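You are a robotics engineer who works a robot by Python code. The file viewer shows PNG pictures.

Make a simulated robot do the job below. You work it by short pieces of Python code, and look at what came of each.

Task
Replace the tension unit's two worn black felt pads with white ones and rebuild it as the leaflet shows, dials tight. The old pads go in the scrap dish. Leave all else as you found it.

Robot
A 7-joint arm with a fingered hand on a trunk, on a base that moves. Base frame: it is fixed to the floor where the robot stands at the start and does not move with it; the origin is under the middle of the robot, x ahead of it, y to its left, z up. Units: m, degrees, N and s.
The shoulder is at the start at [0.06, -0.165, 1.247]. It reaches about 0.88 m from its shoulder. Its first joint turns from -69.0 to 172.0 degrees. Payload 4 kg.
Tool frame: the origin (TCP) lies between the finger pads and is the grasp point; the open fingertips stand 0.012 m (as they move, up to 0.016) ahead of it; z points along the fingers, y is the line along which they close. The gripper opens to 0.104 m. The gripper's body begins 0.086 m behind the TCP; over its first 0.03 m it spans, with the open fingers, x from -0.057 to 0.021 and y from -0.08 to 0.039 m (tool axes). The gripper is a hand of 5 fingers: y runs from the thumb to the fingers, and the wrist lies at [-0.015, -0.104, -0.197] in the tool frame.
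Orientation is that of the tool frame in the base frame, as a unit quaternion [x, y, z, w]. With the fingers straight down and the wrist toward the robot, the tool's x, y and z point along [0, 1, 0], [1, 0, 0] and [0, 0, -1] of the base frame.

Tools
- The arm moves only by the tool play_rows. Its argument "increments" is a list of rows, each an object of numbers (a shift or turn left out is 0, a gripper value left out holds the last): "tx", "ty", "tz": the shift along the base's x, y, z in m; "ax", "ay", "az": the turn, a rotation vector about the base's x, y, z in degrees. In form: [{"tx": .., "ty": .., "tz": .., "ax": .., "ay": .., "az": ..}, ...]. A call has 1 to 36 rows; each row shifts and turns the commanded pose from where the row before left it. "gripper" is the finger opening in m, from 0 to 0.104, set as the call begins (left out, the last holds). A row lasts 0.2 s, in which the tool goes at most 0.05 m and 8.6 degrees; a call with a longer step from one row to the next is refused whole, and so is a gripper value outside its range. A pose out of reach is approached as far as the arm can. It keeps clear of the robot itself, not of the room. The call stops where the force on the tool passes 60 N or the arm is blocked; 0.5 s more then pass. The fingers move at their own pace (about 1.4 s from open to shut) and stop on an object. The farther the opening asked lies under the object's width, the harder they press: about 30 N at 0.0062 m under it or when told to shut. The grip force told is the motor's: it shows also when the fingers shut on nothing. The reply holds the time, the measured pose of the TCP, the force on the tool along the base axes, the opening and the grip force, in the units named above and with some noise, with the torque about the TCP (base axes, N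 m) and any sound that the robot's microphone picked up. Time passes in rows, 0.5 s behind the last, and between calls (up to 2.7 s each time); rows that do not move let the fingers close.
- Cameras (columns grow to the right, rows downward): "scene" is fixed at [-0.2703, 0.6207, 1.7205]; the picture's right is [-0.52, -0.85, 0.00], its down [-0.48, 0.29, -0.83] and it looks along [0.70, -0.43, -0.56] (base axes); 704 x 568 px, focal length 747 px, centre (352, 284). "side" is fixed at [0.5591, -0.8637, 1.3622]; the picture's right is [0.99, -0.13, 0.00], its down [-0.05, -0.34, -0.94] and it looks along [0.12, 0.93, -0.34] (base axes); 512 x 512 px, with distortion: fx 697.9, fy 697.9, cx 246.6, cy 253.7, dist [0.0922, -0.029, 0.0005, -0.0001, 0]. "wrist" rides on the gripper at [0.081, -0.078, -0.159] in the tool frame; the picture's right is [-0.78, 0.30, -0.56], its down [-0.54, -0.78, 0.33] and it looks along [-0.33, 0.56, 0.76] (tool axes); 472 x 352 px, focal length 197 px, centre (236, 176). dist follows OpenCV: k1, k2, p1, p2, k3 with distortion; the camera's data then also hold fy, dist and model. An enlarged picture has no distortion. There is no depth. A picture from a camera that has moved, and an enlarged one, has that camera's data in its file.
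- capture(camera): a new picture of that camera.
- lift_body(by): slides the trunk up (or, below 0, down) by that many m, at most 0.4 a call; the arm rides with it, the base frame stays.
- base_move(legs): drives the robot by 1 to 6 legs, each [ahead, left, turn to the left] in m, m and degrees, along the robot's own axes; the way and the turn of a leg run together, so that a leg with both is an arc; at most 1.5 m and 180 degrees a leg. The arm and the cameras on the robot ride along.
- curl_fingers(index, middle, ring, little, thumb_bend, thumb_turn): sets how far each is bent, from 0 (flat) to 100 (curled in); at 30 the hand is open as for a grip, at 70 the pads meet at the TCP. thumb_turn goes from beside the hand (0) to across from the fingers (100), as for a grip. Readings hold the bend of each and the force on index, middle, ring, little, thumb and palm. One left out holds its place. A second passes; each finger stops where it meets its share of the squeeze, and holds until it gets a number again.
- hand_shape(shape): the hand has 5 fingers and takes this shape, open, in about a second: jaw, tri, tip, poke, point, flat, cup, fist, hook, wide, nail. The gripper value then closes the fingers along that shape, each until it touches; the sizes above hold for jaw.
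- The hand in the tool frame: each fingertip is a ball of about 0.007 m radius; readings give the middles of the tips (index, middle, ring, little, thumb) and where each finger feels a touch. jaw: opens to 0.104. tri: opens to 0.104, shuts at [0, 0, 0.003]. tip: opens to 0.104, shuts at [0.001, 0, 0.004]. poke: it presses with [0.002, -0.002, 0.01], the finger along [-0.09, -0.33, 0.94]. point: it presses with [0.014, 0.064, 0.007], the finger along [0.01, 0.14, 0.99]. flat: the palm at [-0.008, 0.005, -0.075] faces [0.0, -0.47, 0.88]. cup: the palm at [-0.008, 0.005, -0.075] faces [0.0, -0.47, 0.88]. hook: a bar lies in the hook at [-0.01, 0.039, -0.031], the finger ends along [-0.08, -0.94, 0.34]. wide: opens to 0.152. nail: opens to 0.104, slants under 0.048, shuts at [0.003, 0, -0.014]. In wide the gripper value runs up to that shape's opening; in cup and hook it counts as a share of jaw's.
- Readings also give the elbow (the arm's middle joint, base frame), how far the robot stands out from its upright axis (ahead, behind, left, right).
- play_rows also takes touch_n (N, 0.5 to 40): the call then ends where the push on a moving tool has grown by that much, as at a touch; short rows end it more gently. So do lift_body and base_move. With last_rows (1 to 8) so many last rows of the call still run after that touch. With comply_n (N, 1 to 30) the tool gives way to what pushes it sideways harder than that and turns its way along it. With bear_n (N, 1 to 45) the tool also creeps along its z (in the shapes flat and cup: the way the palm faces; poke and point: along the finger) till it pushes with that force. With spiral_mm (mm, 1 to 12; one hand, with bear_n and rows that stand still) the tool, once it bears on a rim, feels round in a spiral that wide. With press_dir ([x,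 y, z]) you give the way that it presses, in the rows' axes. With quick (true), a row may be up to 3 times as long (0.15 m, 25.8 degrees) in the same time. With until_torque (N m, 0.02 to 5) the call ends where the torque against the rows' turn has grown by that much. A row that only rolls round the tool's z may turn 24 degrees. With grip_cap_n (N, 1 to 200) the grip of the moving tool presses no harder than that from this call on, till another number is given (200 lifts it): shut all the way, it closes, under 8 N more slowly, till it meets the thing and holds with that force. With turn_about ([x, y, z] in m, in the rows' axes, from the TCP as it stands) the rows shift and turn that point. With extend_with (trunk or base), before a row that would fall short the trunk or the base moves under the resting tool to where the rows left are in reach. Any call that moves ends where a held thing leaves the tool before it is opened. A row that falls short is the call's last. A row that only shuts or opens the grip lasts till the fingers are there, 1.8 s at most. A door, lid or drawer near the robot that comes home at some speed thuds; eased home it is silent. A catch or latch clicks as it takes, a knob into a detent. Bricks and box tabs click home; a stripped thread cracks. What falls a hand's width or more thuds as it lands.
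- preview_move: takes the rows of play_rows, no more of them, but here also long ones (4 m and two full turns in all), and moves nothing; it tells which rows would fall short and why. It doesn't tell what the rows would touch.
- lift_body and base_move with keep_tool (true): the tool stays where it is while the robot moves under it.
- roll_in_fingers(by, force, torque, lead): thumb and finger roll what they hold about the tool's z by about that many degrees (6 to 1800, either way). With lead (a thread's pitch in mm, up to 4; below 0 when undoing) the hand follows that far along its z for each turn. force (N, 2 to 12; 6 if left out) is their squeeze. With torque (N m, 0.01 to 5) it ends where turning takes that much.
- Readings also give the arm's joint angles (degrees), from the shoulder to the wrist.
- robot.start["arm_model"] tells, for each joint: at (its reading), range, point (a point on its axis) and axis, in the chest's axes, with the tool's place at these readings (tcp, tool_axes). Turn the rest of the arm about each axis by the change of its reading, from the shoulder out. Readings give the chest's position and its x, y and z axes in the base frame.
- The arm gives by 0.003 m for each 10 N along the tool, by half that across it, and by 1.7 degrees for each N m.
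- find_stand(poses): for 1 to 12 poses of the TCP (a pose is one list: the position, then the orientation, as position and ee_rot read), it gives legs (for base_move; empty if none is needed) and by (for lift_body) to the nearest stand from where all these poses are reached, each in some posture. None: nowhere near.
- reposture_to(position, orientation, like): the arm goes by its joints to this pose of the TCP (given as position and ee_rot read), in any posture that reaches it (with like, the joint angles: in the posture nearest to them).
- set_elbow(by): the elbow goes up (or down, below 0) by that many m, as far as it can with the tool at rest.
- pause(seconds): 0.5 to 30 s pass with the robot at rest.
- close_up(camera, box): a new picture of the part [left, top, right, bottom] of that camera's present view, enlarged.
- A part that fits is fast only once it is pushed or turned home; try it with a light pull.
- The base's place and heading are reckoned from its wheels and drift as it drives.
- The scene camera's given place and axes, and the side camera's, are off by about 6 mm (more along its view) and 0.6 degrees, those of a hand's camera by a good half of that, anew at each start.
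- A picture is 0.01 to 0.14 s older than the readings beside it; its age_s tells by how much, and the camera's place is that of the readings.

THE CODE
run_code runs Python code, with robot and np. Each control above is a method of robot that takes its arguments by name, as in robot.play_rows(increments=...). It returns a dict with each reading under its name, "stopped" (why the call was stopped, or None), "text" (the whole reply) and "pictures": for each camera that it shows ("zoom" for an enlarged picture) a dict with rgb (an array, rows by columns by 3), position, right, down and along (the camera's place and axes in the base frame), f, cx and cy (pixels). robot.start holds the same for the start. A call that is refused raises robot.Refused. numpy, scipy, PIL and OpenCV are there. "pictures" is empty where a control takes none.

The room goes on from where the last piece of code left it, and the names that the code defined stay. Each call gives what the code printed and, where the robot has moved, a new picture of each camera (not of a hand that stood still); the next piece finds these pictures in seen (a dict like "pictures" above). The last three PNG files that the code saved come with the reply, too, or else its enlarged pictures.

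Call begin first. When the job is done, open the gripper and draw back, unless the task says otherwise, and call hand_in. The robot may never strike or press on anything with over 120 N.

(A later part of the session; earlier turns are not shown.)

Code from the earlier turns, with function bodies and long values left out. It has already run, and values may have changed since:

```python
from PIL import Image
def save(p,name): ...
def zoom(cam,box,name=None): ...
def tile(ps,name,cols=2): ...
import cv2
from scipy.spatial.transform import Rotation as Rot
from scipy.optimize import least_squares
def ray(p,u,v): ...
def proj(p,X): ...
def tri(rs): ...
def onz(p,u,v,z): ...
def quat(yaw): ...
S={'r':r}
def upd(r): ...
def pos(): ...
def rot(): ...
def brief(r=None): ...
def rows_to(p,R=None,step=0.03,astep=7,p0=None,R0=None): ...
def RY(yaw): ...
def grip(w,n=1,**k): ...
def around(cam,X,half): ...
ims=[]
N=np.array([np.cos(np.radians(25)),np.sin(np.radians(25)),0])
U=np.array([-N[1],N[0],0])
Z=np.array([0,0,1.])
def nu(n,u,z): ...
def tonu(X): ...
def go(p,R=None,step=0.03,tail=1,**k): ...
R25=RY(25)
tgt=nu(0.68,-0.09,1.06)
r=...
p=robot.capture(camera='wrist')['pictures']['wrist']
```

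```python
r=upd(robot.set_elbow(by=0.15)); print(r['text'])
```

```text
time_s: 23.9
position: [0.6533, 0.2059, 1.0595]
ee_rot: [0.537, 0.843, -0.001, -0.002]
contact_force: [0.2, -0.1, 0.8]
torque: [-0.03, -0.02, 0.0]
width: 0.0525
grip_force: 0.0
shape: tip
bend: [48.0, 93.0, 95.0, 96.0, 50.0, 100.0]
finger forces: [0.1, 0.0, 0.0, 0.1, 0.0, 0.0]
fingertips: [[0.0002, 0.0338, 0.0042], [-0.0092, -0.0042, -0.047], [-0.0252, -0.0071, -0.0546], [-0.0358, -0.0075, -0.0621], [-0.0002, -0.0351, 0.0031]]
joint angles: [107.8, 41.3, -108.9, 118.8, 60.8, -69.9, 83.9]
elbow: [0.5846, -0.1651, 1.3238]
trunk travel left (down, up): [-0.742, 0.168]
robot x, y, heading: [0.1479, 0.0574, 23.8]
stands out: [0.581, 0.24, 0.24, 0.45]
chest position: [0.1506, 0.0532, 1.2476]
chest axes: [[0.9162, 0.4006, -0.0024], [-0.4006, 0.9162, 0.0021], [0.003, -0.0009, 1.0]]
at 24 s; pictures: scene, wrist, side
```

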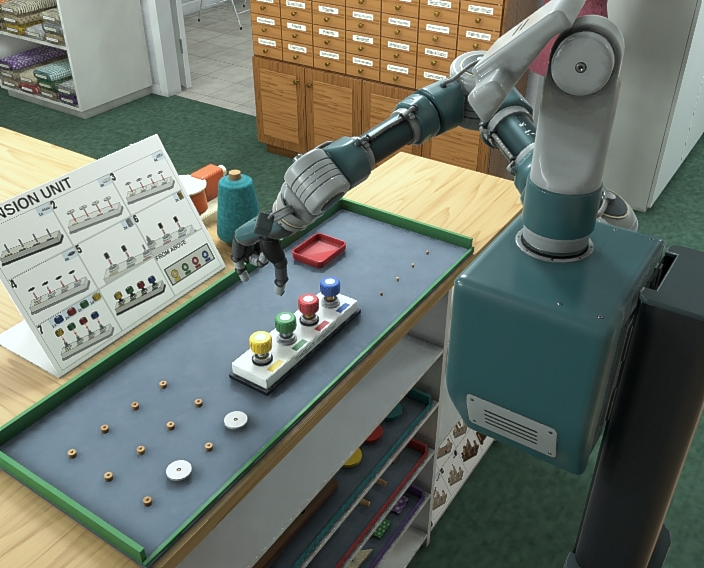

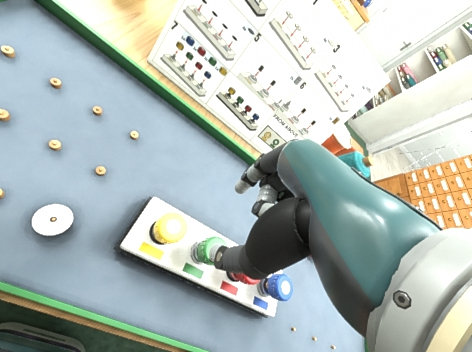

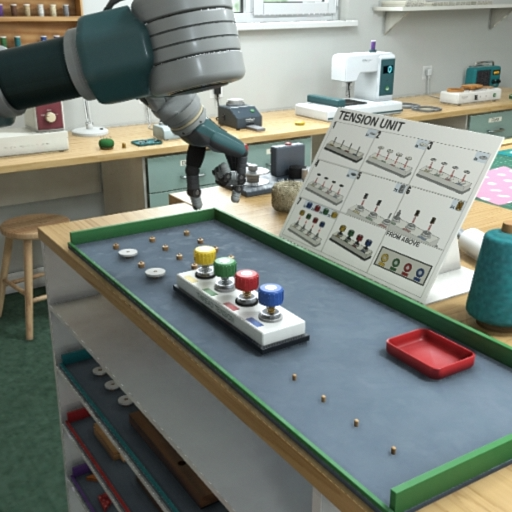

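```python
L0=dict(Y=[0.6326,0.2493,0.9635],G=[0.6602,0.1896,0.963],R=[0.688,0.1299,0.9624],B=[0.7158,0.0701,0.962],W1=[0.5475,0.3381,0.8934],W2=[0.4956,0.4505,0.894])
L0={k:np.array(v) for k,v in L0.items()}
def wzoom(p,X,half=22):
    u,v=proj(p,X); hx=half*472/352
    if not(hx<u<472-hx and half<v<352-half): return None
    return zoom('wrist',[u-hx,v-half,u+hx,v+half])
OBS=[]
def collect(tag):
    upd(robot.pause(seconds=1.0))
    p=robot.capture(camera='wrist')['pictures']['wrist']
    for k,X in L0.items():
        if (X-p['position'])@p['along']<0.05: continue
        z=wzoom(p,X,30)
        if z is not None: OBS.append(dict(cam='wrist',k=k,p=z,tag=tag,tcp=pos(),q=S['r']['ee_rot']))
for k,X in L0.items():
    for cam in ('scene','side'):
        OBS.append(dict(cam=cam,k=k,p=around(cam,X,42 if cam=='side' else 46),tag='fix'))
poses=[(0.68,-0.09,1.06,25),(0.68,-0.2,1.02,25),(0.68,-0.3,1.03,25),(0.70,-0.25,1.03,-15),(0.74,-0.15,1.03,-15),(0.66,-0.07,1.01,25),(0.64,0.0,1.03,25),(0.64,0.09,1.0,25),(0.66,0.12,1.03,60),(0.72,0.0,1.05,70),(0.72,-0.12,1.04,70),(0.62,-0.15,1.12,25)]
for i,(n,u,z,yaw) in enumerate(poses):
    rows=rows_to(nu(n,u,z),RY(yaw)); t=robot.preview_move(increments=rows)['text']
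    if not t.startswith('every row'): print(i,t); continue
    r=go(nu(n,u,z),RY(yaw)); collect(i); print(i,tonu(pos()),S['r']['elbow'],S['r']['joint angles'],S['r']['trunk travel left (down, up)'])
print(len(OBS))
def rect(p,X,half=0.025,res=0.0001):
    n=int(round(2*half/res)); g=(np.arange(n)-(n-1)/2)*res
    gx,gy=np.meshgrid(g,g)   # right = -U, up = +N
    P=np.array(X)[None,None,:]-gx[...,None]*U-gy[...,None]*N
    uv=proj(p,P).astype(np.float32)
    return cv2.remap(np.asarray(p['rgb']).astype(np.uint8),uv[...,0]-0.5,uv[...,1]-0.5,cv2.INTER_CUBIC)
ims=[]
for i,o in enumerate(OBS):
    im=rect(o['p'],L0[o['k']],0.03,0.0004).copy(); cv2.putText(im,f"{i} {o['k']}",(2,12),0,0.45,(255,0,255),1); ims.append(im)
tile(ims,'a.png',10)
```

```text
0 [ 0.6821 -0.0904  1.0605] [0.5895, -0.1661, 1.3229] [107.6, 41.5, -108.8, 119.1, 59.9, -70.1, 84.2] [-0.742, 0.168]
1 [ 0.6805 -0.1999  1.0214] [0.5522, -0.2555, 1.2962] [106.7, 58.4, -115.2, 120.1, 55.9, -60.4, 71.9] [-0.742, 0.168]
2 [ 0.6792 -0.2992  1.0276] [0.502, -0.3189, 1.2796] [109.0, 72.3, -116.1, 115.9, 62.7, -54.5, 52.3] [-0.742, 0.168]
3 [ 0.6991 -0.25    1.0315] [0.5697, -0.2224, 1.3002] [105.6, 52.3, -112.9, 113.6, 57.3, -83.8, 104.0] [-0.742, 0.168]
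4 [ 0.7388 -0.1511  1.0312] [0.6009, -0.1167, 1.3087] [103.0, 34.1, -110.2, 102.4, 62.0, -86.6, 109.7] [-0.742, 0.168]
5 [ 0.6639 -0.0683  1.0086] [0.5973, -0.1397, 1.3039] [103.0, 37.4, -112.3, 120.9, 52.7, -70.1, 93.0] [-0.742, 0.168]
6 [ 0.6382 -0.0002  1.0297] [0.6001, -0.0731, 1.3173] [104.1, 26.4, -108.2, 120.9, 57.0, -77.2, 100.5] [-0.742, 0.168]
7 [0.6421 0.0881 1.    ] [0.5917, 0.0201, 1.2932] [98.6, 10.5, -107.1, 109.5, 55.2, -79.7, 104.8] [-0.742, 0.168]
8 [0.6591 0.1203 1.0295] [0.5971, -0.0068, 1.3079] [101.4, 15.3, -105.7, 105.3, 62.4, -55.1, 66.5] [-0.742, 0.168]
9 [0.7189 0.0005 1.0503] [0.6005, -0.1125, 1.3058] [103.0, 32.8, -106.6, 101.0, 82.3, -44.8, 27.8] [-0.742, 0.168]
10 [ 0.7189 -0.1207  1.0392] [0.5785, -0.2075, 1.2885] [100.7, 49.8, -105.9, 103.1, 89.8, -44.4, 7.7] [-0.742, 0.168]
11 [ 0.6197 -0.1517  1.1206] [0.5419, -0.2521, 1.3357] [118.0, 56.7, -106.6, 131.0, 70.1, -74.6, 76.5] [-0.742, 0.168]
60
at 54 s; pictures: scene, wrist, side, a.png
```

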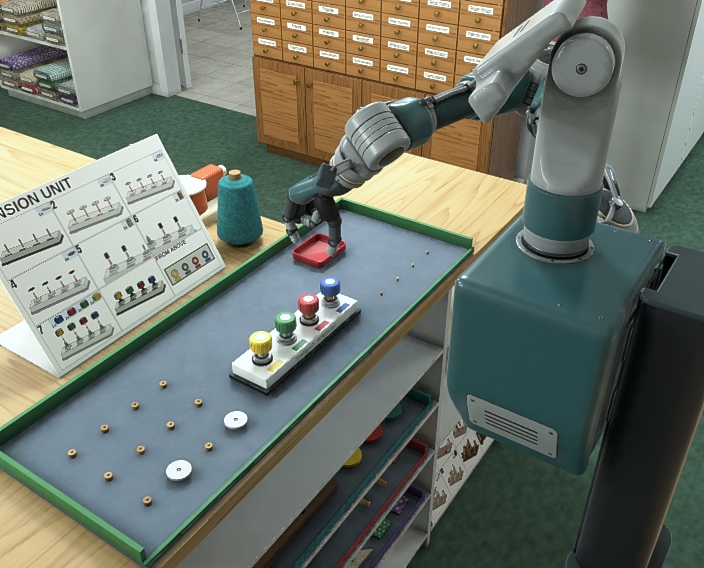

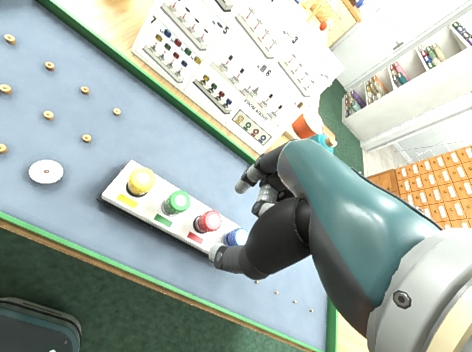

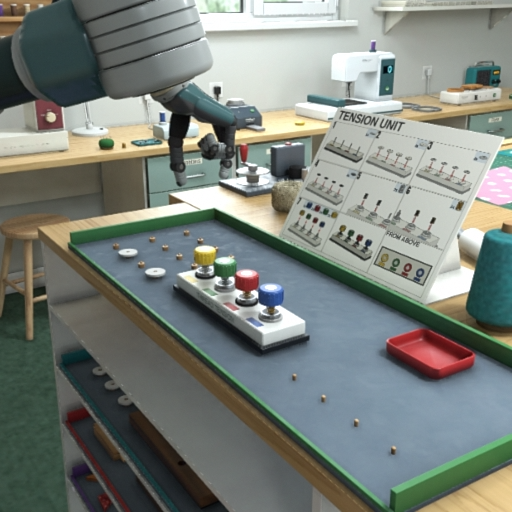

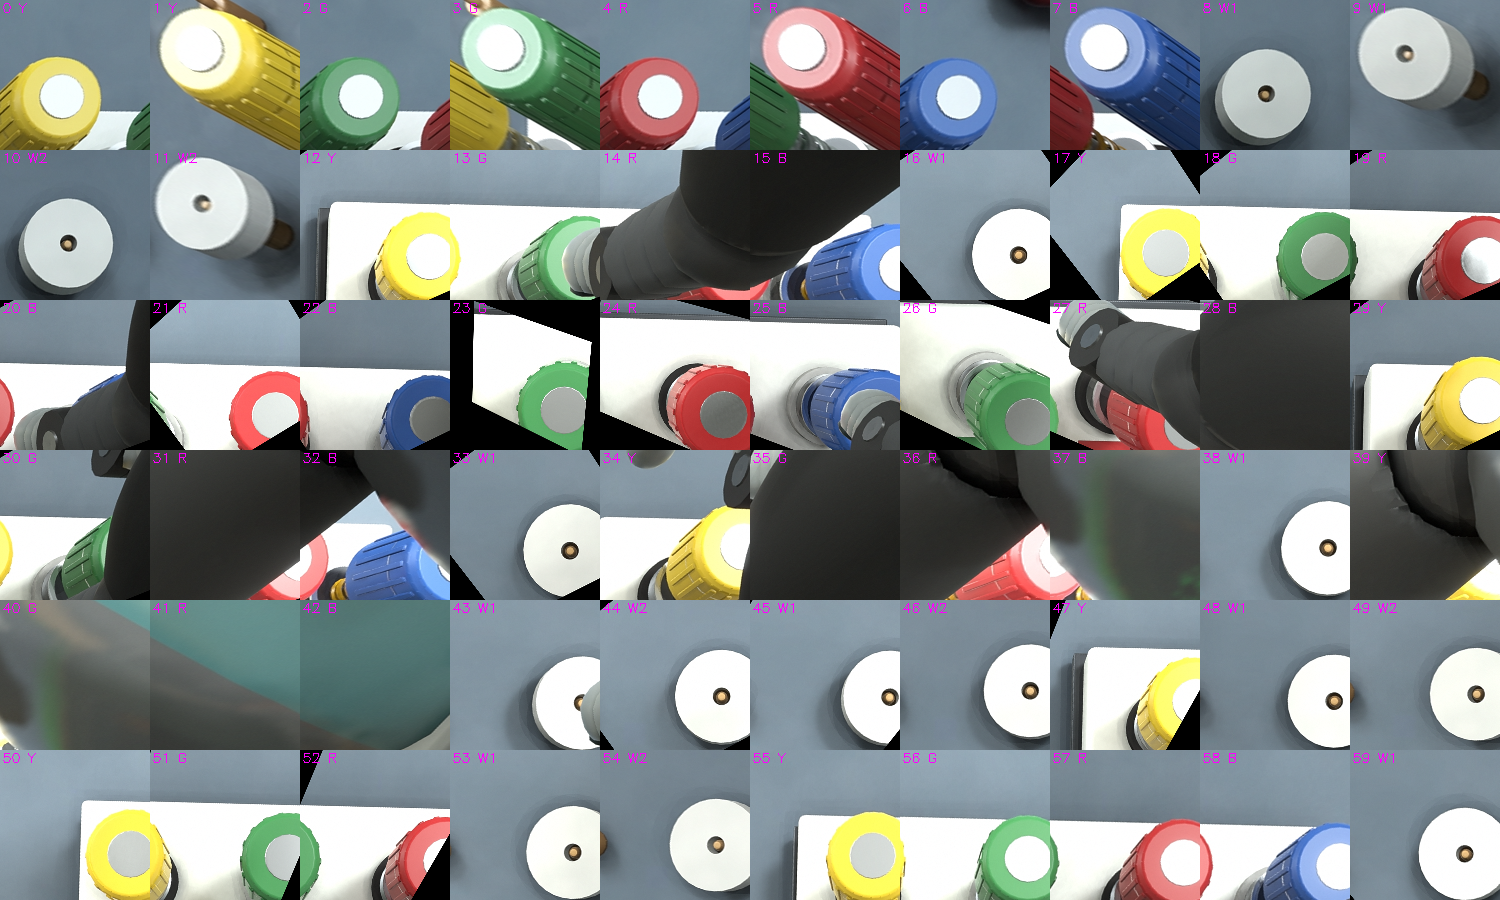

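```python
from scipy import ndimage as ndi
def rectv(p,X,half,res):
    n=int(round(2*half/res)); g=(np.arange(n)-(n-1)/2)*res
    gx,gy=np.meshgrid(g,g)
    P=np.array(X)[None,None,:]-gx[...,None]*U-gy[...,None]*N
    uv=proj(p,P).astype(np.float32); H,W=p['rgb'].shape[:2]
    val=(uv[...,0]>2)&(uv[...,0]<W-2)&(uv[...,1]>2)&(uv[...,1]<H-2)
    return cv2.remap(np.asarray(p['rgb']).astype(np.uint8),uv[...,0]-0.5,uv[...,1]-0.5,cv2.INTER_CUBIC),val,P
def circfit(pts,r0,tol,it=400):
    best=None;rng=np.random.default_rng(0)
    def ls(q):
        A=np.c_[2*q,np.ones(len(q))];s=np.linalg.lstsq(A,(q**2).sum(1),rcond=None)[0];return s[:2],np.sqrt(max(s[2]+s[:2]@s[:2],0))
    for _ in range(it):
        c,r=ls(pts[rng.choice(len(pts),3,replace=False)])
        if abs(r-r0)>0.2*r0: continue
        m=np.abs(np.linalg.norm(pts-c,axis=1)-r)<tol
        if best is None or m.sum()>best.sum(): best=m
    if best is None: return None
    for _ in range(3):
        c,r=ls(pts[best]); best=np.abs(np.linalg.norm(pts-c,axis=1)-r)<tol
    ang=np.arctan2(*(pts[best]-c).T); cov=len(set((ang*36/2/np.pi).astype(int) if False else np.floor(ang*36/2/np.pi)))/36
    return c,r,cov
def detect(o,X):
    res=0.0001;half=0.04
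    im,val,P=rectv(o['p'],X,half,res); f=cv2.GaussianBlur(im,(0,0),1).astype(float)
    ch=f.max(2)-f.min(2); g=f.mean(2)
    if o['k'][0]=='W':
        m=(f.min(2)<0.6*np.percentile(f.min(2)[val],97))&val; r0=33
    else:
        m=(ch<35)&(g>70)&val; r0=87
    m=ndi.binary_opening(m,iterations=2)
    lab,n=ndi.label(m);best=None
    for j in range(1,n+1):
        mm=ndi.binary_fill_holes(lab==j);a=mm.sum()
        if not 0.5*np.pi*r0**2<a<1.4*np.pi*r0**2: continue
        e=mm&~ndi.binary_erosion(mm)&ndi.binary_erosion(val,iterations=3)
        pts=np.argwhere(e)[:,::-1].astype(float)
        if len(pts)<30: continue
        c=circfit(pts,r0,2.0)
        if c and (best is None or c[2]>best[2]): best=c
    if best is None or best[2]<0.6: return None,im
    c,r,cov=best; nn=im.shape[0]
    Xc=np.array(X)-(c[0]-(nn-1)/2)*res*U-(c[1]-(nn-1)/2)*res*N
    im=im.copy();cv2.circle(im,(int(c[0]),int(c[1])),int(r),(255,0,255),3)
    return (proj(o['p'],Xc),r*res,cov,Xc),im
ims=[]
for i,o in enumerate(OBS):
    X=L0[o['k']]+(-0.01*N-0.02*U if o['cam']=='wrist' else 0)
    d,im=detect(o,X); o['d']=d
    im=cv2.resize(im,(150,150),interpolation=cv2.INTER_AREA); cv2.putText(im,f"{i} {o['k']}",(2,12),0,0.45,(255,0,255),1); ims.append(im)
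tile(ims,'a.png',10)
def corr(p,cam,cal=None):
    cal=cal or CAL
    t,w=cal[cam][:3],cal[cam][3:]
    M=np.c_[p['right'],p['down'],p['along']]; M=Rot.from_matrix(M).as_matrix()
    M2=M@Rot.from_rotvec(w).as_matrix()
    q=dict(p); q.update(position=p['position']+M@t,right=M2[:,0],down=M2[:,1],along=M2[:,2]); return q
keys=list(L0)
def unpack(x): return {c:x[6*i:6*i+6] for i,c in enumerate(('wrist','scene','side'))},{k:x[18+3*i:21+3*i] for i,k in enumerate(keys)}
def resid(x):
    cal,L=unpack(x);R=[]
    for o in OBS:
        if o['d'] is None: continue
        p=corr(o['p'],o['cam'],cal); dist=(L[o['k']]-p['position'])@p['along']
        R+=list((proj(p,L[o['k']])-o['d'][0])/p['f']*dist/0.0003)
    R+=list(cal['wrist'][:3]/0.003)+list(cal['wrist'][3:]/0.006)
    for c in('scene','side'): R+=list(cal[c][:3]/0.02)+list(cal[c][3:]/0.02)
    return np.array(R)
x0=np.r_[np.zeros(18),np.concatenate([L0[k] for k in keys])]
s=least_squares(resid,x0,loss='soft_l1',x_scale=0.001); CAL,L=unpack(s.x)
print(CAL); sd=np.sqrt(np.diag(np.linalg.inv(s.jac.T@s.jac))); print(sd*1000)
for k in keys: print(k,L[k],tonu(L[k]))
rr=resid(s.x)[:-18].reshape(-1,2)*0.3
for o,e in zip([o for o in OBS if o['d'] is not None],rr): print(o['cam'],o['tag'],o['k'],e.round(2),round(o['d'][1]*1000,2),round(o['d'][2],2))
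```

```text
{'wrist': array([ 0.0018, -0.0022,  0.0027,  0.007 ,  0.0081,  0.005 ]), 'scene': array([-0.0015, -0.0195, -0.0056,  0.0007,  0.0156,  0.0145]), 'side': array([-0.0114,  0.0038,  0.0019, -0.0007,  0.009 ,  0.0137])}
[ 2.346   1.4323  3.1921  1.8633  1.5037  1.2488 11.3073 11.7671  5.1554  8.4216  8.4368  6.3573  8.2382  9.7011 12.8513  8.866   7.4479 12.3155  0.2917
  0.2726  4.1952  0.3891  0.2299  4.2114  0.3363  0.3074  4.2037  0.3902  0.4241  4.1992  0.3064  0.294   4.268   0.3707  0.4139  4.354 ]
Y [0.6337 0.2265 0.9745] [ 0.67   -0.0626  0.9745]
G [0.6598 0.1659 0.9744] [ 0.6681 -0.1285  0.9744]
R [0.687  0.1051 0.9726] [ 0.667  -0.1951  0.9726]
B [0.7126 0.0442 0.973 ] [ 0.6645 -0.2611  0.973 ]
W1 [0.5518 0.317  0.9031] [0.634  0.0541 0.9031]
W2 [0.5024 0.4311 0.9032] [0.6375 0.1783 0.9032]
scene fix Y [-0.06 -0.08] 8.72 1.0
scene fix G [-0.01 -0.2 ] 8.97 1.0
scene fix R [-0.25  0.44] 8.82 1.0
side fix R [-0.03  0.04] 9.72 0.69
scene fix B [ 0.35 -0.01] 8.54 1.0
side fix B [ 0.03 -0.04] 9.29 0.92
scene fix W1 [-0.05 -0.11] 3.31 1.0
side fix W1 [-0.07  0.03] 3.3 1.0
scene fix W2 [0.09 0.11] 3.3 1.0
side fix W2 [ 0.07 -0.03] 3.21 0.89
wrist 0 Y [ 0.09 -0.21] 9.05 1.0
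wrist 0 B [-0.14 -0.15] 9.2 1.0
wrist 0 W1 [ 0.04 -0.28] 3.46 1.0
wrist 1 Y [-0.03  0.53] 9.22 1.0
wrist 1 G [-0.11  0.61] 9.45 1.0
wrist 1 R [0.03 0.36] 9.32 1.0
wrist 2 R [ 0.11 -1.52] 9.21 0.78
wrist 2 B [-0.08 -1.06] 9.29 0.75
wrist 3 G [0.07 1.78] 9.36 0.86
wrist 3 R [0.2  0.49] 9.28 1.0
wrist 4 G [-0.55 -0.97] 9.38 1.0
wrist 5 Y [0.29 0.14] 9.15 1.0
wrist 5 W1 [-0.31  0.01] 3.49 1.0
wrist 6 Y [-1.42  0.24] 9.25 0.64
wrist 6 W1 [-1.52  0.09] 3.44 1.0
wrist 7 W2 [ 1.23 -1.85] 3.46 1.0
wrist 8 W1 [0.38 0.39] 3.42 1.0
wrist 8 W2 [ 0.03 -0.08] 3.43 1.0
wrist 9 W1 [-0.4  -0.17] 3.45 1.0
wrist 9 W2 [-0.58 -0.47] 3.43 1.0
wrist 10 Y [ 0.02 -0.19] 9.1 1.0
wrist 10 G [ 0.1  -0.03] 9.28 0.64
wrist 10 W1 [0.19 0.72] 3.46 1.0
wrist 10 W2 [-0.17  0.69] 3.4 1.0
wrist 11 Y [ 0.04 -0.24] 8.93 1.0
wrist 11 G [ 0.09 -0.04] 9.19 1.0
wrist 11 R [ 0.21 -0.11] 9.15 1.0
wrist 11 B [0.12 0.43] 9.22 1.0
wrist 11 W1 [ 0.15 -0.11] 3.41 1.0
at 54 s; pictures: a.png
```

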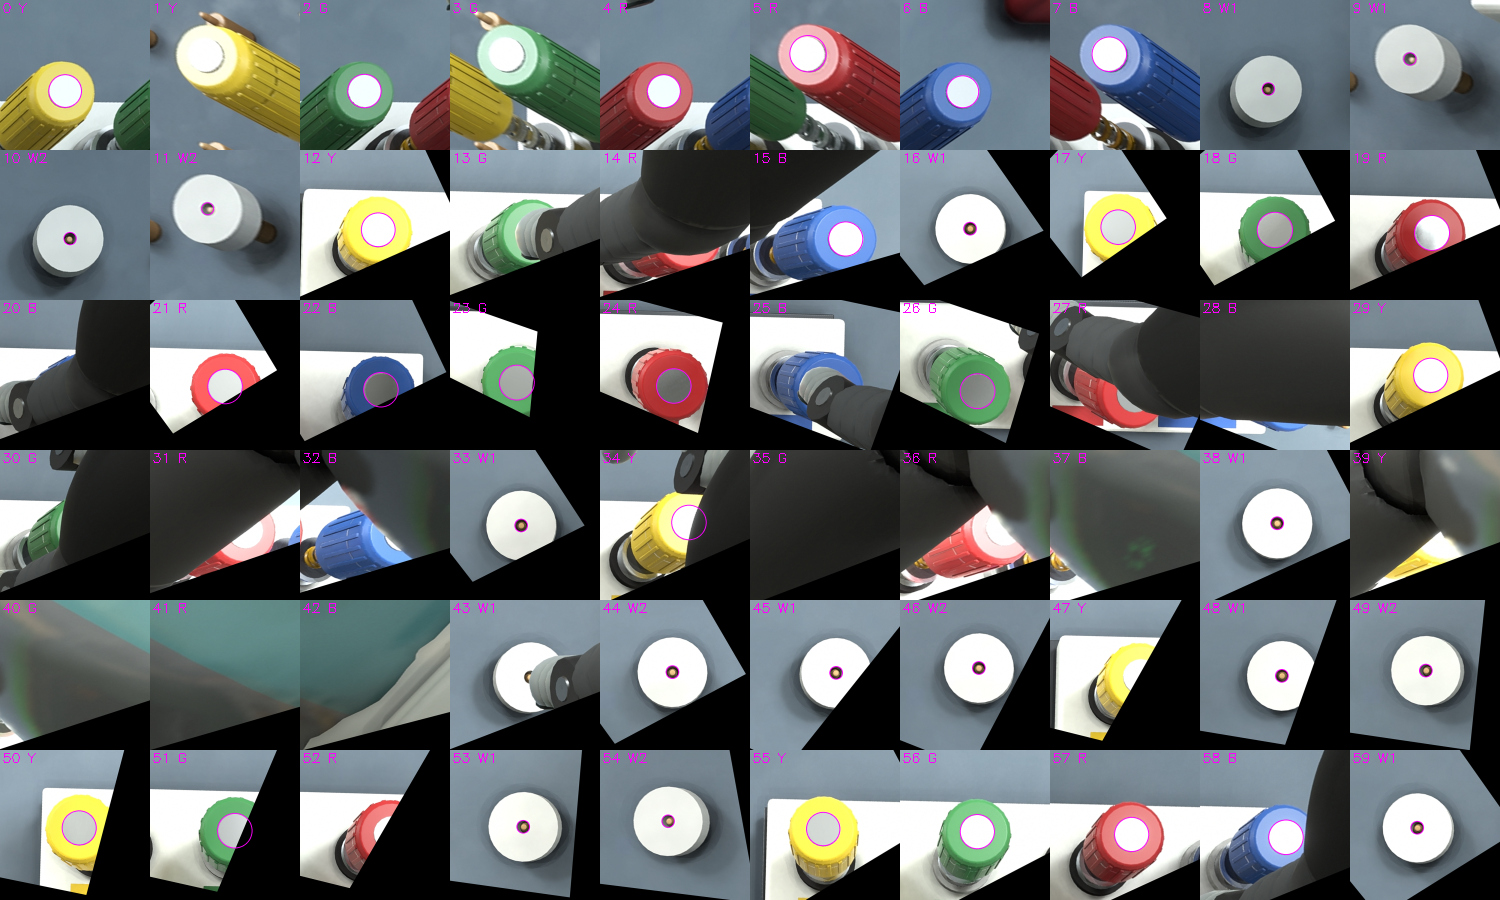

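```python
def resid2(x):
    cal,L=unpack(x);R=[]
    for o in OBS:
        if o['d'] is None: continue
        p=corr(o['p'],o['cam'],cal); dist=(L[o['k']]-p['position'])@p['along']
        uv=proj(p,L[o['k']]); c=np.array([p['cx'],p['cy']]); xy=(uv-c)/p['f']
        if o['cam']=='wrist': xy=xy*(1+x[-2]+x[-1]*(xy@xy))
        R+=list((c+xy*p['f']-o['d'][0])/p['f']*dist/0.0003)
    R+=list(cal['wrist'][:3]/0.003)+list(cal['wrist'][3:]/0.006)
    for c in('scene','side'): R+=list(cal[c][:3]/0.02)+list(cal[c][3:]/0.02)
    return np.array(R)
s2_=least_squares(resid2,np.r_[s.x,0,0],loss='soft_l1',x_scale=0.001); print(s.cost,s2_.cost,s2_.x[-2:],unpack(s2_.x))
for o in OBS:
    if o['cam']=='wrist' and o['k']=='W1':
        p=o['p'];Rt=Rot.from_quat(o['q']); print(o['tag'],Rt.inv().apply(p['position']-o['tcp']),Rt.inv().apply(p['along']),p['f'],p['cx'],p['cy'],p['age_s'])
r=go(nu(0.67,-0.0626,1.02),R25); upd(robot.pause(seconds=1)); brief()
def mark(p,cam,Xs,rad=None):
    q=corr(p,cam); im=np.asarray(p['rgb']).astype(np.uint8).copy()
    for X in Xs:
        uv=proj(q,X)-0.5; d=(X-q['position'])@q['along']
        if rad: cv2.circle(im,(int(uv[0]*16),int(uv[1]*16)),int(16*rad*q['f']/d),(255,0,255),1,cv2.LINE_AA,4)
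        cv2.circle(im,(int(uv[0]*16),int(uv[1]*16)),24,(255,0,0),-1,cv2.LINE_AA,4)
    return im
def tips(): return [pos()+rot().apply(S['r']['fingertips'][i]) for i in (0,4)]
def look(cam,X,half):
    if cam=='wrist':
        p=corr(robot.capture(camera='wrist')['pictures']['wrist'],'wrist'); u,v=proj(p,X); hx=half*472/352
        u=np.clip(u,hx,472-hx);v=np.clip(v,half,352-half)
        return zoom('wrist',[u-hx,v-half,u+hx,v+half])
    p=corr(robot.start['pictures'][cam],cam)
    u,v=proj(p,X)
    if cam=='side':
        x,y=(u-p['cx'])/p['f'],(v-p['cy'])/p['f'];r2=x*x+y*y;k=1+0.0922*r2-0.029*r2*r2
        u,v=p['cx']+p['f']*x*k,p['cy']+p['f']*y*k
    H,W=p['rgb'].shape[:2]; hx=half*W/H
    u=np.clip(u,hx,W-hx);v=np.clip(v,half,H-half)
    return zoom(cam,[u-hx,v-half,u+hx,v+half])
F={c:look(c,pos(),45) for c in ('scene','side','wrist')}
tile([mark(F[c],c,tips(),0.007) for c in F],'a.png',2)
```

```text
53.46549769557388 53.08347629563498 [0.0035 0.0018] ({'wrist': array([ 0.0017, -0.0021,  0.0025,  0.0065,  0.0067,  0.0048]), 'scene': array([ 0.0019, -0.0212, -0.0069, -0.0011,  0.0131,  0.0148]), 'side': array([-0.0125,  0.004 ,  0.0006, -0.0012,  0.0101,  0.013 ])}, {'Y': array([0.6337, 0.2265, 0.9737]), 'G': array([0.6598, 0.1659, 0.9735]), 'R': array([0.687 , 0.1051, 0.9717]), 'B': array([0.7127, 0.0444, 0.972 ]), 'W1': array([0.5518, 0.317 , 0.902 ]), 'W2': array([0.5025, 0.4312, 0.902 ])})
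0 [ 0.0826 -0.0791 -0.1581] [-0.3339  0.5529  0.7633] 1157.8 1368.3 0.0 0.017
5 [ 0.0822 -0.079  -0.1579] [-0.3339  0.5568  0.7606] 1157.8 1209.9 88.0 0.023
6 [ 0.081  -0.078  -0.1598] [-0.3334  0.5566  0.761 ] 1150.0 815.8 1.2 0.032
7 [ 0.0834 -0.08   -0.1578] [-0.3339  0.5543  0.7624] 1150.0 442.9 -156.1 0.042
8 [ 0.0821 -0.0782 -0.1577] [-0.3338  0.5563  0.7611] 1157.8 523.5 -357.9 0.04
9 [ 0.0831 -0.0782 -0.1583] [-0.3373  0.5552  0.7603] 1157.8 975.2 41.1 0.018
10 [ 0.0821 -0.0783 -0.1593] [-0.335   0.556   0.7606] 1157.8 1092.5 522.1 0.048
11 [ 0.0832 -0.0786 -0.1579] [-0.3355  0.5554  0.761 ] 1150.0 1369.4 269.2 0.028
p [0.6334 0.2304 1.0201] F [-0.2, 0.2, 0.5] T [-0.02, -0.01, 0.03] w 0.0524 g 0.1 ff [0.0, 0.0, 0.0, 0.0, 0.1, 0.1] tips [0.0002, 0.0338, 0.0042] [-0.0002, -0.0351, 0.0031]
at 57 s; pictures: scene, wrist, side, a.png
```

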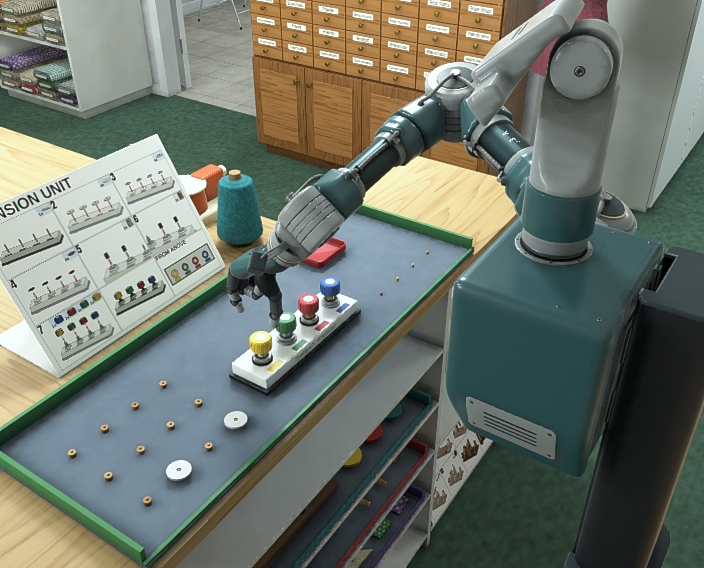

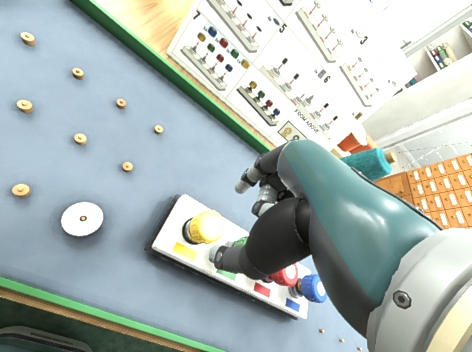

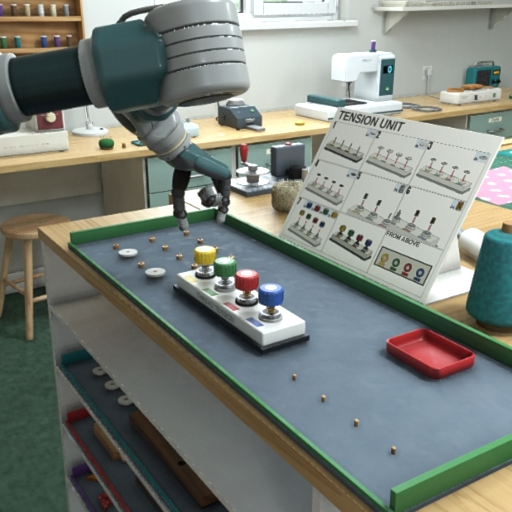

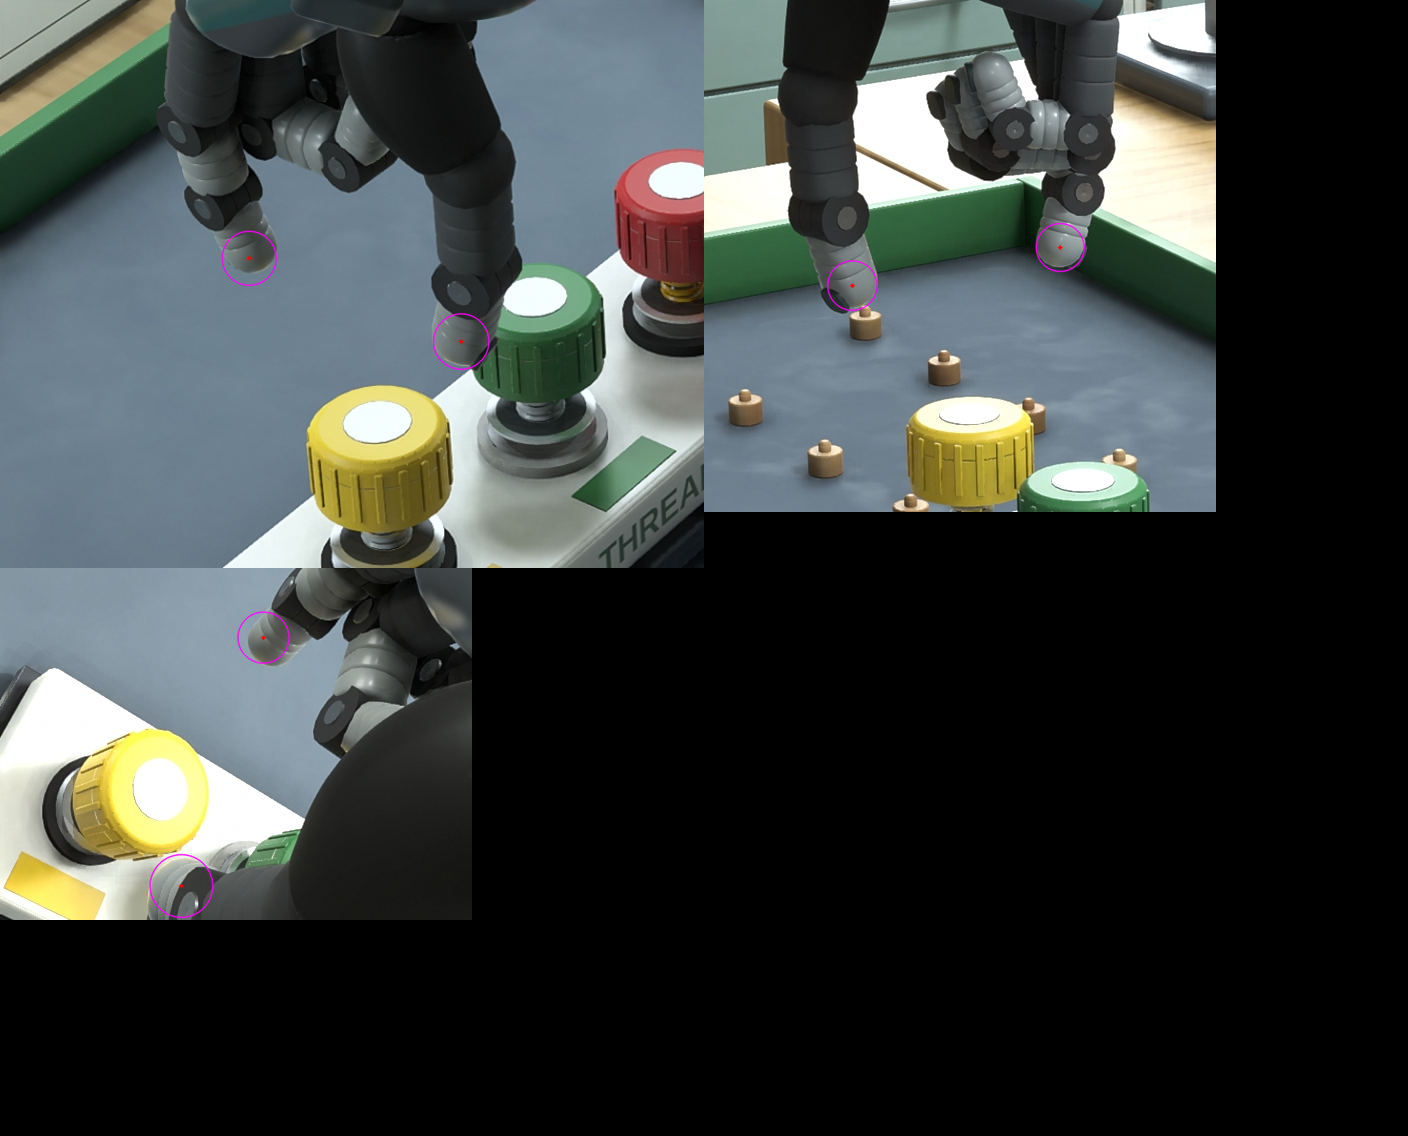

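```python
print(S['r']['text'])
for i in range(6):
    r=robot.capture(camera='wrist'); p=r['pictures']['wrist']; r2=upd(robot.pause(seconds=0.5))
    print(p['position'],p['along'],r2['position'],r2['ee_rot'],rot().inv().apply(p['position']-pos()),r2['chest position'])
print(r.keys())
pm=np.array([0.0823,-0.0787,-0.1583]); 
Ms=[ (Rot.from_quat(o['q']).inv()*Rot.from_matrix(np.c_[o['p']['right'],o['p']['down'],o['p']['along']])).as_quat() for o in OBS if o['cam']=='wrist']
Mm=Rot.from_quat(Ms).mean()
def viatcp(p,tcp,q):
    Rt=Rot.from_quat(q); M=(Rt*Mm).as_matrix(); z=dict(p); z.update(position=tcp+Rt.apply(pm),right=M[:,0],down=M[:,1],along=M[:,2]); return z
OBS0=OBS
OBS=[dict(o,p=viatcp(o['p'],o['tcp'],o['q'])) if o['cam']=='wrist' else o for o in OBS0]
s3_=least_squares(resid,s.x,loss='soft_l1',x_scale=0.001); print(s3_.cost,unpack(s3_.x))
rr=resid(s3_.x)[:-18].reshape(-1,2)*0.3
print([(o['tag'],o['k'],list(e.round(1))) for o,e in zip([o for o in OBS if o['d'] is not None],rr) if o['cam']=='wrist'].__repr__().replace('np.float64',''))
OBS=OBS0
```

```text
time_s: 57.2
position: [0.6334, 0.2304, 1.0201]
ee_rot: [0.54, 0.842, 0.0, 0.002]
contact_force: [-0.2, 0.2, 0.5]
mean force: [-0.16, -0.09, 0.27]
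torque: [-0.02, -0.01, 0.03]
width: 0.0524
grip_force: 0.1
shape: tip
bend: [48.0, 93.0, 95.0, 96.0, 50.0, 100.0]
finger forces: [0.0, 0.0, 0.0, 0.0, 0.1, 0.1]
fingertips: [[0.0002, 0.0338, 0.0042], [-0.0092, -0.0042, -0.047], [-0.0252, -0.0071, -0.0546], [-0.0358, -0.0075, -0.0621], [-0.0002, -0.0351, 0.0031]]
joint angles: [104.2, 35.4, -111.4, 119.3, 54.9, -71.0, 92.5]
elbow: [0.5962, -0.1302, 1.308]
trunk travel left (down, up): [-0.742, 0.168]
robot x, y, heading: [0.1479, 0.0574, 23.8]
stands out: [0.57, 0.24, 0.24, 0.422]
chest position: [0.151, 0.0524, 1.2445]
chest axes: [[0.9162, 0.4007, -0.0026], [-0.4006, 0.9162, 0.0021], [0.0032, -0.0008, 1.0]]
[0.5258 0.2709 1.1775] [ 0.6466 -0.0761 -0.759 ] [0.6335, 0.2303, 1.0201] [0.54, 0.842, 0.0, 0.002] [ 0.0813 -0.0806 -0.1578] [0.151, 0.0524, 1.2445]
[0.5258 0.2709 1.1776] [ 0.6466 -0.0761 -0.759 ] [0.6335, 0.2303, 1.0201] [0.54, 0.842, 0.0, 0.002] [ 0.0813 -0.0806 -0.1579] [0.151, 0.0524, 1.2445]
[0.5258 0.2709 1.1775] [ 0.6466 -0.0761 -0.759 ] [0.6334, 0.2304, 1.0201] [0.54, 0.842, 0.0, 0.002] [ 0.0812 -0.0806 -0.1578] [0.151, 0.0524, 1.2445]
[0.5258 0.2709 1.1775] [ 0.6466 -0.0761 -0.759 ] [0.6334, 0.2304, 1.0201] [0.54, 0.842, 0.0, 0.002] [ 0.0812 -0.0806 -0.1578] [0.151, 0.0524, 1.2445]
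[0.5258 0.2709 1.1775] [ 0.6466 -0.0761 -0.759 ] [0.6334, 0.2304, 1.0201] [0.54, 0.842, 0.0, 0.002] [ 0.0812 -0.0806 -0.1578] [0.151, 0.0524, 1.2445]
[0.5258 0.2709 1.1775] [ 0.6466 -0.0761 -0.759 ] [0.6334, 0.2304, 1.0201] [0.54, 0.842, 0.0, 0.002] [ 0.0812 -0.0806 -0.1578] [0.151, 0.0524, 1.2445]
dict_keys(['stopped', 'text', 'taken', 'pictures'])
34.59308745980596 ({'wrist': array([ 0.0032, -0.0013,  0.0007,  0.01  ,  0.0096,  0.0058]), 'scene': array([-0.0026,  0.0003,  0.0009,  0.0173,  0.0168,  0.0191]), 'side': array([-0.0172,  0.0032, -0.0075,  0.0015,  0.0142,  0.0038])}, {'Y': array([0.6342, 0.2251, 0.9752]), 'G': array([0.6601, 0.1644, 0.9761]), 'R': array([0.6867, 0.104 , 0.976 ]), 'B': array([0.7128, 0.0437, 0.9761]), 'W1': array([0.5518, 0.3158, 0.9052]), 'W2': array([0.5024, 0.4293, 0.9054])})
[(0, 'Y', [(-0.5), (0.8)]), (0, 'B', [(-0.0), (0.3)]), (0, 'W1', [(-1.2), (1.3)]), (1, 'Y', [(-0.1), (0.3)]), (1, 'G', [(-0.3), (0.3)]), (1, 'R', [(-0.1), (-0.0)]), (2, 'R', [(-0.2), (0.2)]), (2, 'B', [(0.0), (0.1)]), (3, 'G', [(-0.1), (0.1)]), (3, 'R', [(0.2), (-0.5)]), (4, 'G', [(0.0), (-0.8)]), (5, 'Y', [(0.3), (0.1)]), (5, 'W1', [(0.2), (0.3)]), (6, 'Y', [(0.3), (-0.5)]), (6, 'W1', [(0.6), (-0.3)]), (7, 'W2', [(-0.3), (-0.3)]), (8, 'W1', [(0.1), (0.0)]), (8, 'W2', [(-0.1), (0.3)]), (9, 'W1', [(-0.7), (-0.2)]), (9, 'W2', [(-0.7), (0.2)]), (10, 'Y', [(0.5), (-0.2)]), (10, 'G', [(0.4), (-0.1)]), (10, 'W1', [(0.5), (-0.1)]), (10, 'W2', [(0.4), (0.1)]), (11, 'Y', [(0.1), (-0.1)]), (11, 'G', [(-0.1), (0.0)]), (11, 'R', [(0.0), (-0.1)]), (11, 'B', [(-0.1), (-0.2)]), (11, 'W1', [(0.2), (-0.4)])]
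at 60 s; pictures: scene, wrist, side
```

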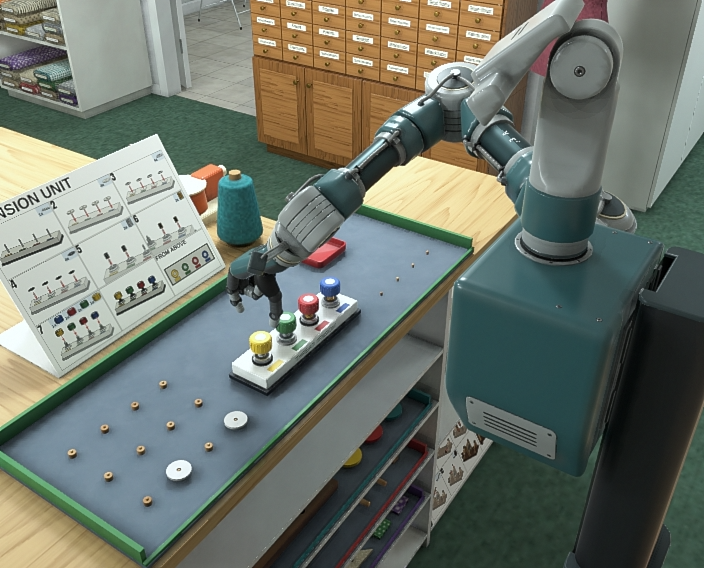

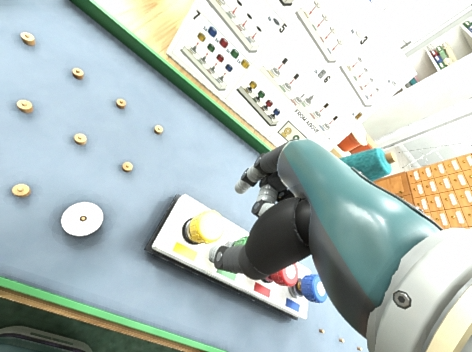

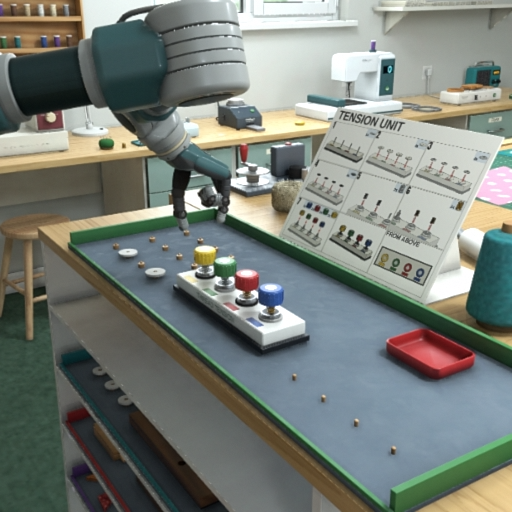

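```python
CAL,L=unpack(s3_.x)
def cam(p,c):
    if c=='wrist': p=viatcp(p,p.get('tcp',pos()),p.get('q',S['r']['ee_rot']))
    return corr(p,c)
def look(c,X,half):
    if c=='wrist':
        p=cam(robot.start['pictures']['wrist'],'wrist'); u,v=proj(p,X); hx=half*472/352
        u=np.clip(u,hx,472-hx);v=np.clip(v,half,352-half)
        z=zoom('wrist',[u-hx,v-half,u+hx,v+half]); z['tcp']=pos(); z['q']=list(S['r']['ee_rot'])
    else:
        p=corr(robot.start['pictures'][c],c)
        u,v=proj(p,X)
        if c=='side':
            x,y=(u-p['cx'])/p['f'],(v-p['cy'])/p['f'];r2=x*x+y*y;k=1+0.0922*r2-0.029*r2*r2
            u,v=p['cx']+p['f']*x*k,p['cy']+p['f']*y*k
        H,W=p['rgb'].shape[:2]; hx=half*W/H
        u=np.clip(u,hx,W-hx);v=np.clip(v,half,H-half)
        z=zoom(c,[u-hx,v-half,u+hx,v+half])
    z['cam']=c; z['raw']={k:z[k] for k in ('position','right','down','along')}
    return cam(z,c)
def mark(q,Xs=(),rad=None,circles=()):
    im=np.asarray(q['rgb']).astype(np.uint8).copy()
    for X in Xs:
        uv=proj(q,X)-0.5; d=(X-q['position'])@q['along']
        if rad: cv2.circle(im,(int(uv[0]*16),int(uv[1]*16)),int(16*rad*q['f']/d),(255,0,255),1,cv2.LINE_AA,4)
        cv2.circle(im,(int(uv[0]*16),int(uv[1]*16)),24,(255,0,0),-1,cv2.LINE_AA,4)
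    for C,r_ in circles:
        a=np.linspace(0,2*np.pi,73); uv=proj(q,np.array(C)+r_*np.c_[np.cos(a),np.sin(a),0*a])-0.5
        for k in range(0,72,2): cv2.line(im,tuple((uv[k]*16).astype(int).tolist()),tuple((uv[k+1]*16).astype(int).tolist()),(255,0,255),1,cv2.LINE_AA,4)
    return im
def row3(ims,name,h=480):
    o=[cv2.resize(np.asarray(i['rgb'] if isinstance(i,dict) else i).astype(np.uint8),None,fx=h/(i['rgb'] if isinstance(i,dict) else i).shape[0],fy=h/(i['rgb'] if isinstance(i,dict) else i).shape[0],interpolation=cv2.INTER_CUBIC) for i in ims]
    Image.fromarray(np.hstack(o)).save(name)
tgt=L['Y']+[0,0,0.03]
for i in range(6):
    d=tgt-pos(); r=go(tgt,R25,tail=1); print((d*1000).round(2),((tgt-pos())*1000).round(2),(R25*rot().inv()).as_rotvec(degrees=True).round(2),r['chest position'])
for i in range(3):
    r=upd(robot.play_rows(increments=[{}])); print('zero',((tgt-pos())*1000).round(2))
for d in (0.0005,0.0005,-0.0005,-0.0005,-0.0005):
    r=upd(robot.play_rows(increments=[{'tx':d},{}])); print(d,((pos()-tgt)*1000).round(2))
```

```text
[  0.85  -5.31 -14.88] [-0.65  1.89  1.02] [ 0.06  0.1  -0.16] [0.1513, 0.052, 1.2445]
[-0.65  1.89  1.02] [ 0.55  0.09 -0.68] [ 0.16  0.04 -0.07] [0.151, 0.0523, 1.2445]
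[ 0.55  0.09 -0.68] [ 0.05 -0.11 -0.28] [-0.05 -0.51 -0.  ] [0.1511, 0.0522, 1.2445]
[ 0.05 -0.11 -0.28] [-1.15 -0.51  0.72] [-0.33  0.34 -0.16] [0.151, 0.0523, 1.2445]
[-1.15 -0.51  0.72] [0.35 0.89 0.02] [ 0.1  -0.06  0.5 ] [0.151, 0.0524, 1.2445]
[0.35 0.89 0.02] [ 1.15  0.09 -0.88] [-0.03 -0.25 -0.07] [0.151, 0.0524, 1.2445]
zero [ 0.95  0.19 -0.78]
zero [ 0.95  0.29 -0.68]
zero [ 0.95  0.29 -0.68]
0.0005 [0.45 0.91 0.68]
0.0005 [0.35 1.01 0.78]
-0.0005 [0.35 1.01 0.78]
-0.0005 [-0.25  1.41 -1.02]
-0.0005 [-0.25  1.31 -1.12]
at 67 s; pictures: scene, wrist, side
```

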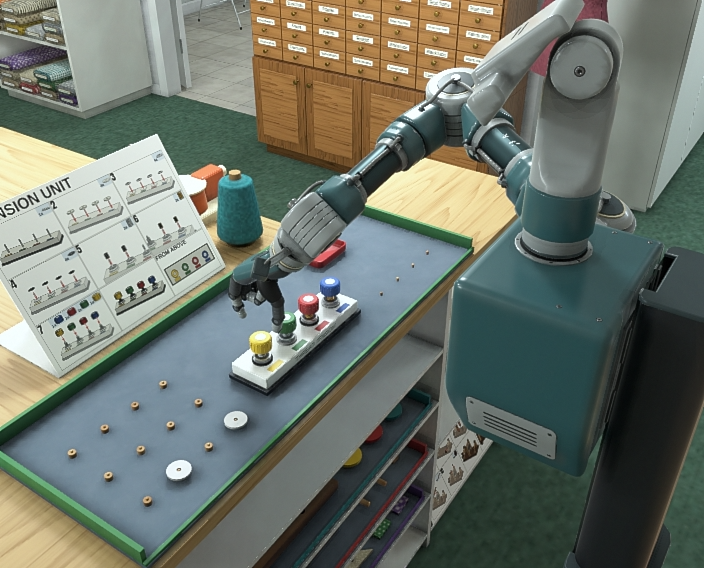

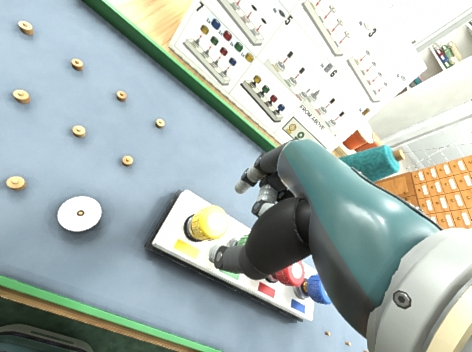

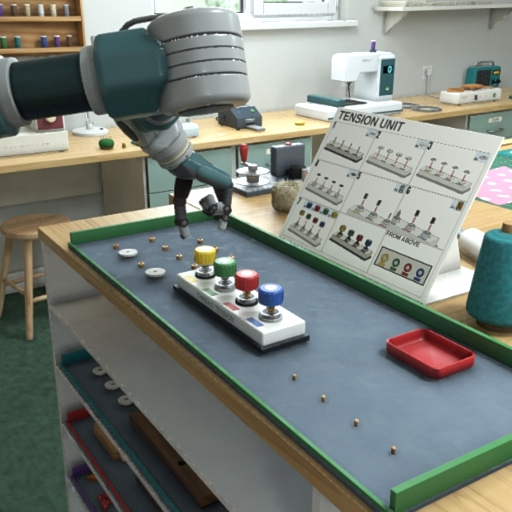

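```python
def fine(p,tol=0.0004,n=10,axes=(1,1,1),verbose=False):
    ax=np.array(axes,float)
    for i in range(n):
        e=(np.array(p)-pos())*ax
        if np.linalg.norm(e)<tol: break
        d=e*(0.8 if np.linalg.norm(e)>0.002 else 0.5)
        upd(robot.play_rows(increments=rows_to(pos()+d,step=0.01)+[{}]))
        if S['r']['stopped']: break
    e=(np.array(p)-pos())
    if verbose: print('fine',i,(e*1000).round(2))
    return e
def down(dz,touch=2,step=0.002,**k):
    n=int(np.ceil(abs(dz)/step)); return upd(robot.play_rows(increments=[{'tz':-dz/n}]*n,touch_n=touch,**k))
grip(0.004); fine(L['Y']+[0,0,0.022],verbose=True); brief()
r=down(0.018,2,0.001); print(r['text'])
V=[look(c,L['Y'],45) for c in ('scene','side','wrist')]
row3([mark(v,tips(),0.007) for v in V],'a.png')
```

```text
fine 9 [-0.35 -0.31 -0.98]
p [0.6346 0.2254 0.9982] F [-0.7, 0.0, -0.5] T [-0.01, 0.01, 0.0] w 0.0043 g 0.0 ff [0.0, 0.1, 0.0, 0.0, 0.0, 0.1] tips [0.0004, 0.0093, 0.0039] [-0.0005, -0.0097, 0.0024]
STOPPED: stopped in row 18: the force on the tool changed by as much as was asked; the commanded pose now lies on the row's line, as far along as the tool got
time_s: 78.8
position: [0.6339, 0.2257, 0.9815]
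ee_rot: [0.537, 0.844, -0.001, -0.001]
contact_force: [0.2, -0.2, 1.5]
torque: [-0.01, -0.01, -0.01]
width: 0.0043
grip_force: 0.1
shape: tip
bend: [67.0, 93.0, 95.0, 96.0, 68.0, 100.0]
finger forces: [1.5, 0.1, 0.0, 0.1, 0.0, 0.0]
fingertips: [[0.0004, 0.0093, 0.0039], [-0.0092, -0.0042, -0.047], [-0.0252, -0.0071, -0.0546], [-0.0372, -0.0076, -0.0623], [-0.0005, -0.0097, 0.0024]]
touch: [[0.0039, 0.0107, 0.0129], -, -, -, -]
joint angles: [99.5, 35.7, -113.3, 118.5, 49.1, -69.0, 94.2]
elbow: [0.6017, -0.1268, 1.2849]
joints allow a turn about the tool's z of: [100.0, -50.0]
trunk travel left (down, up): [-0.742, 0.168]
robot x, y, heading: [0.148, 0.0574, 23.8]
stands out: [0.558, 0.24, 0.24, 0.425]
chest position: [0.1504, 0.0512, 1.2469]
chest axes: [[0.9163, 0.4006, -0.0025], [-0.4006, 0.9163, 0.0022], [0.0032, -0.001, 1.0]]
stopped in row 18: the force on the tool changed by as much as was asked; the commanded pose now lies on the row's line, as far along as the tool got
at 79 s; pictures: scene, wrist, side, a.png
```

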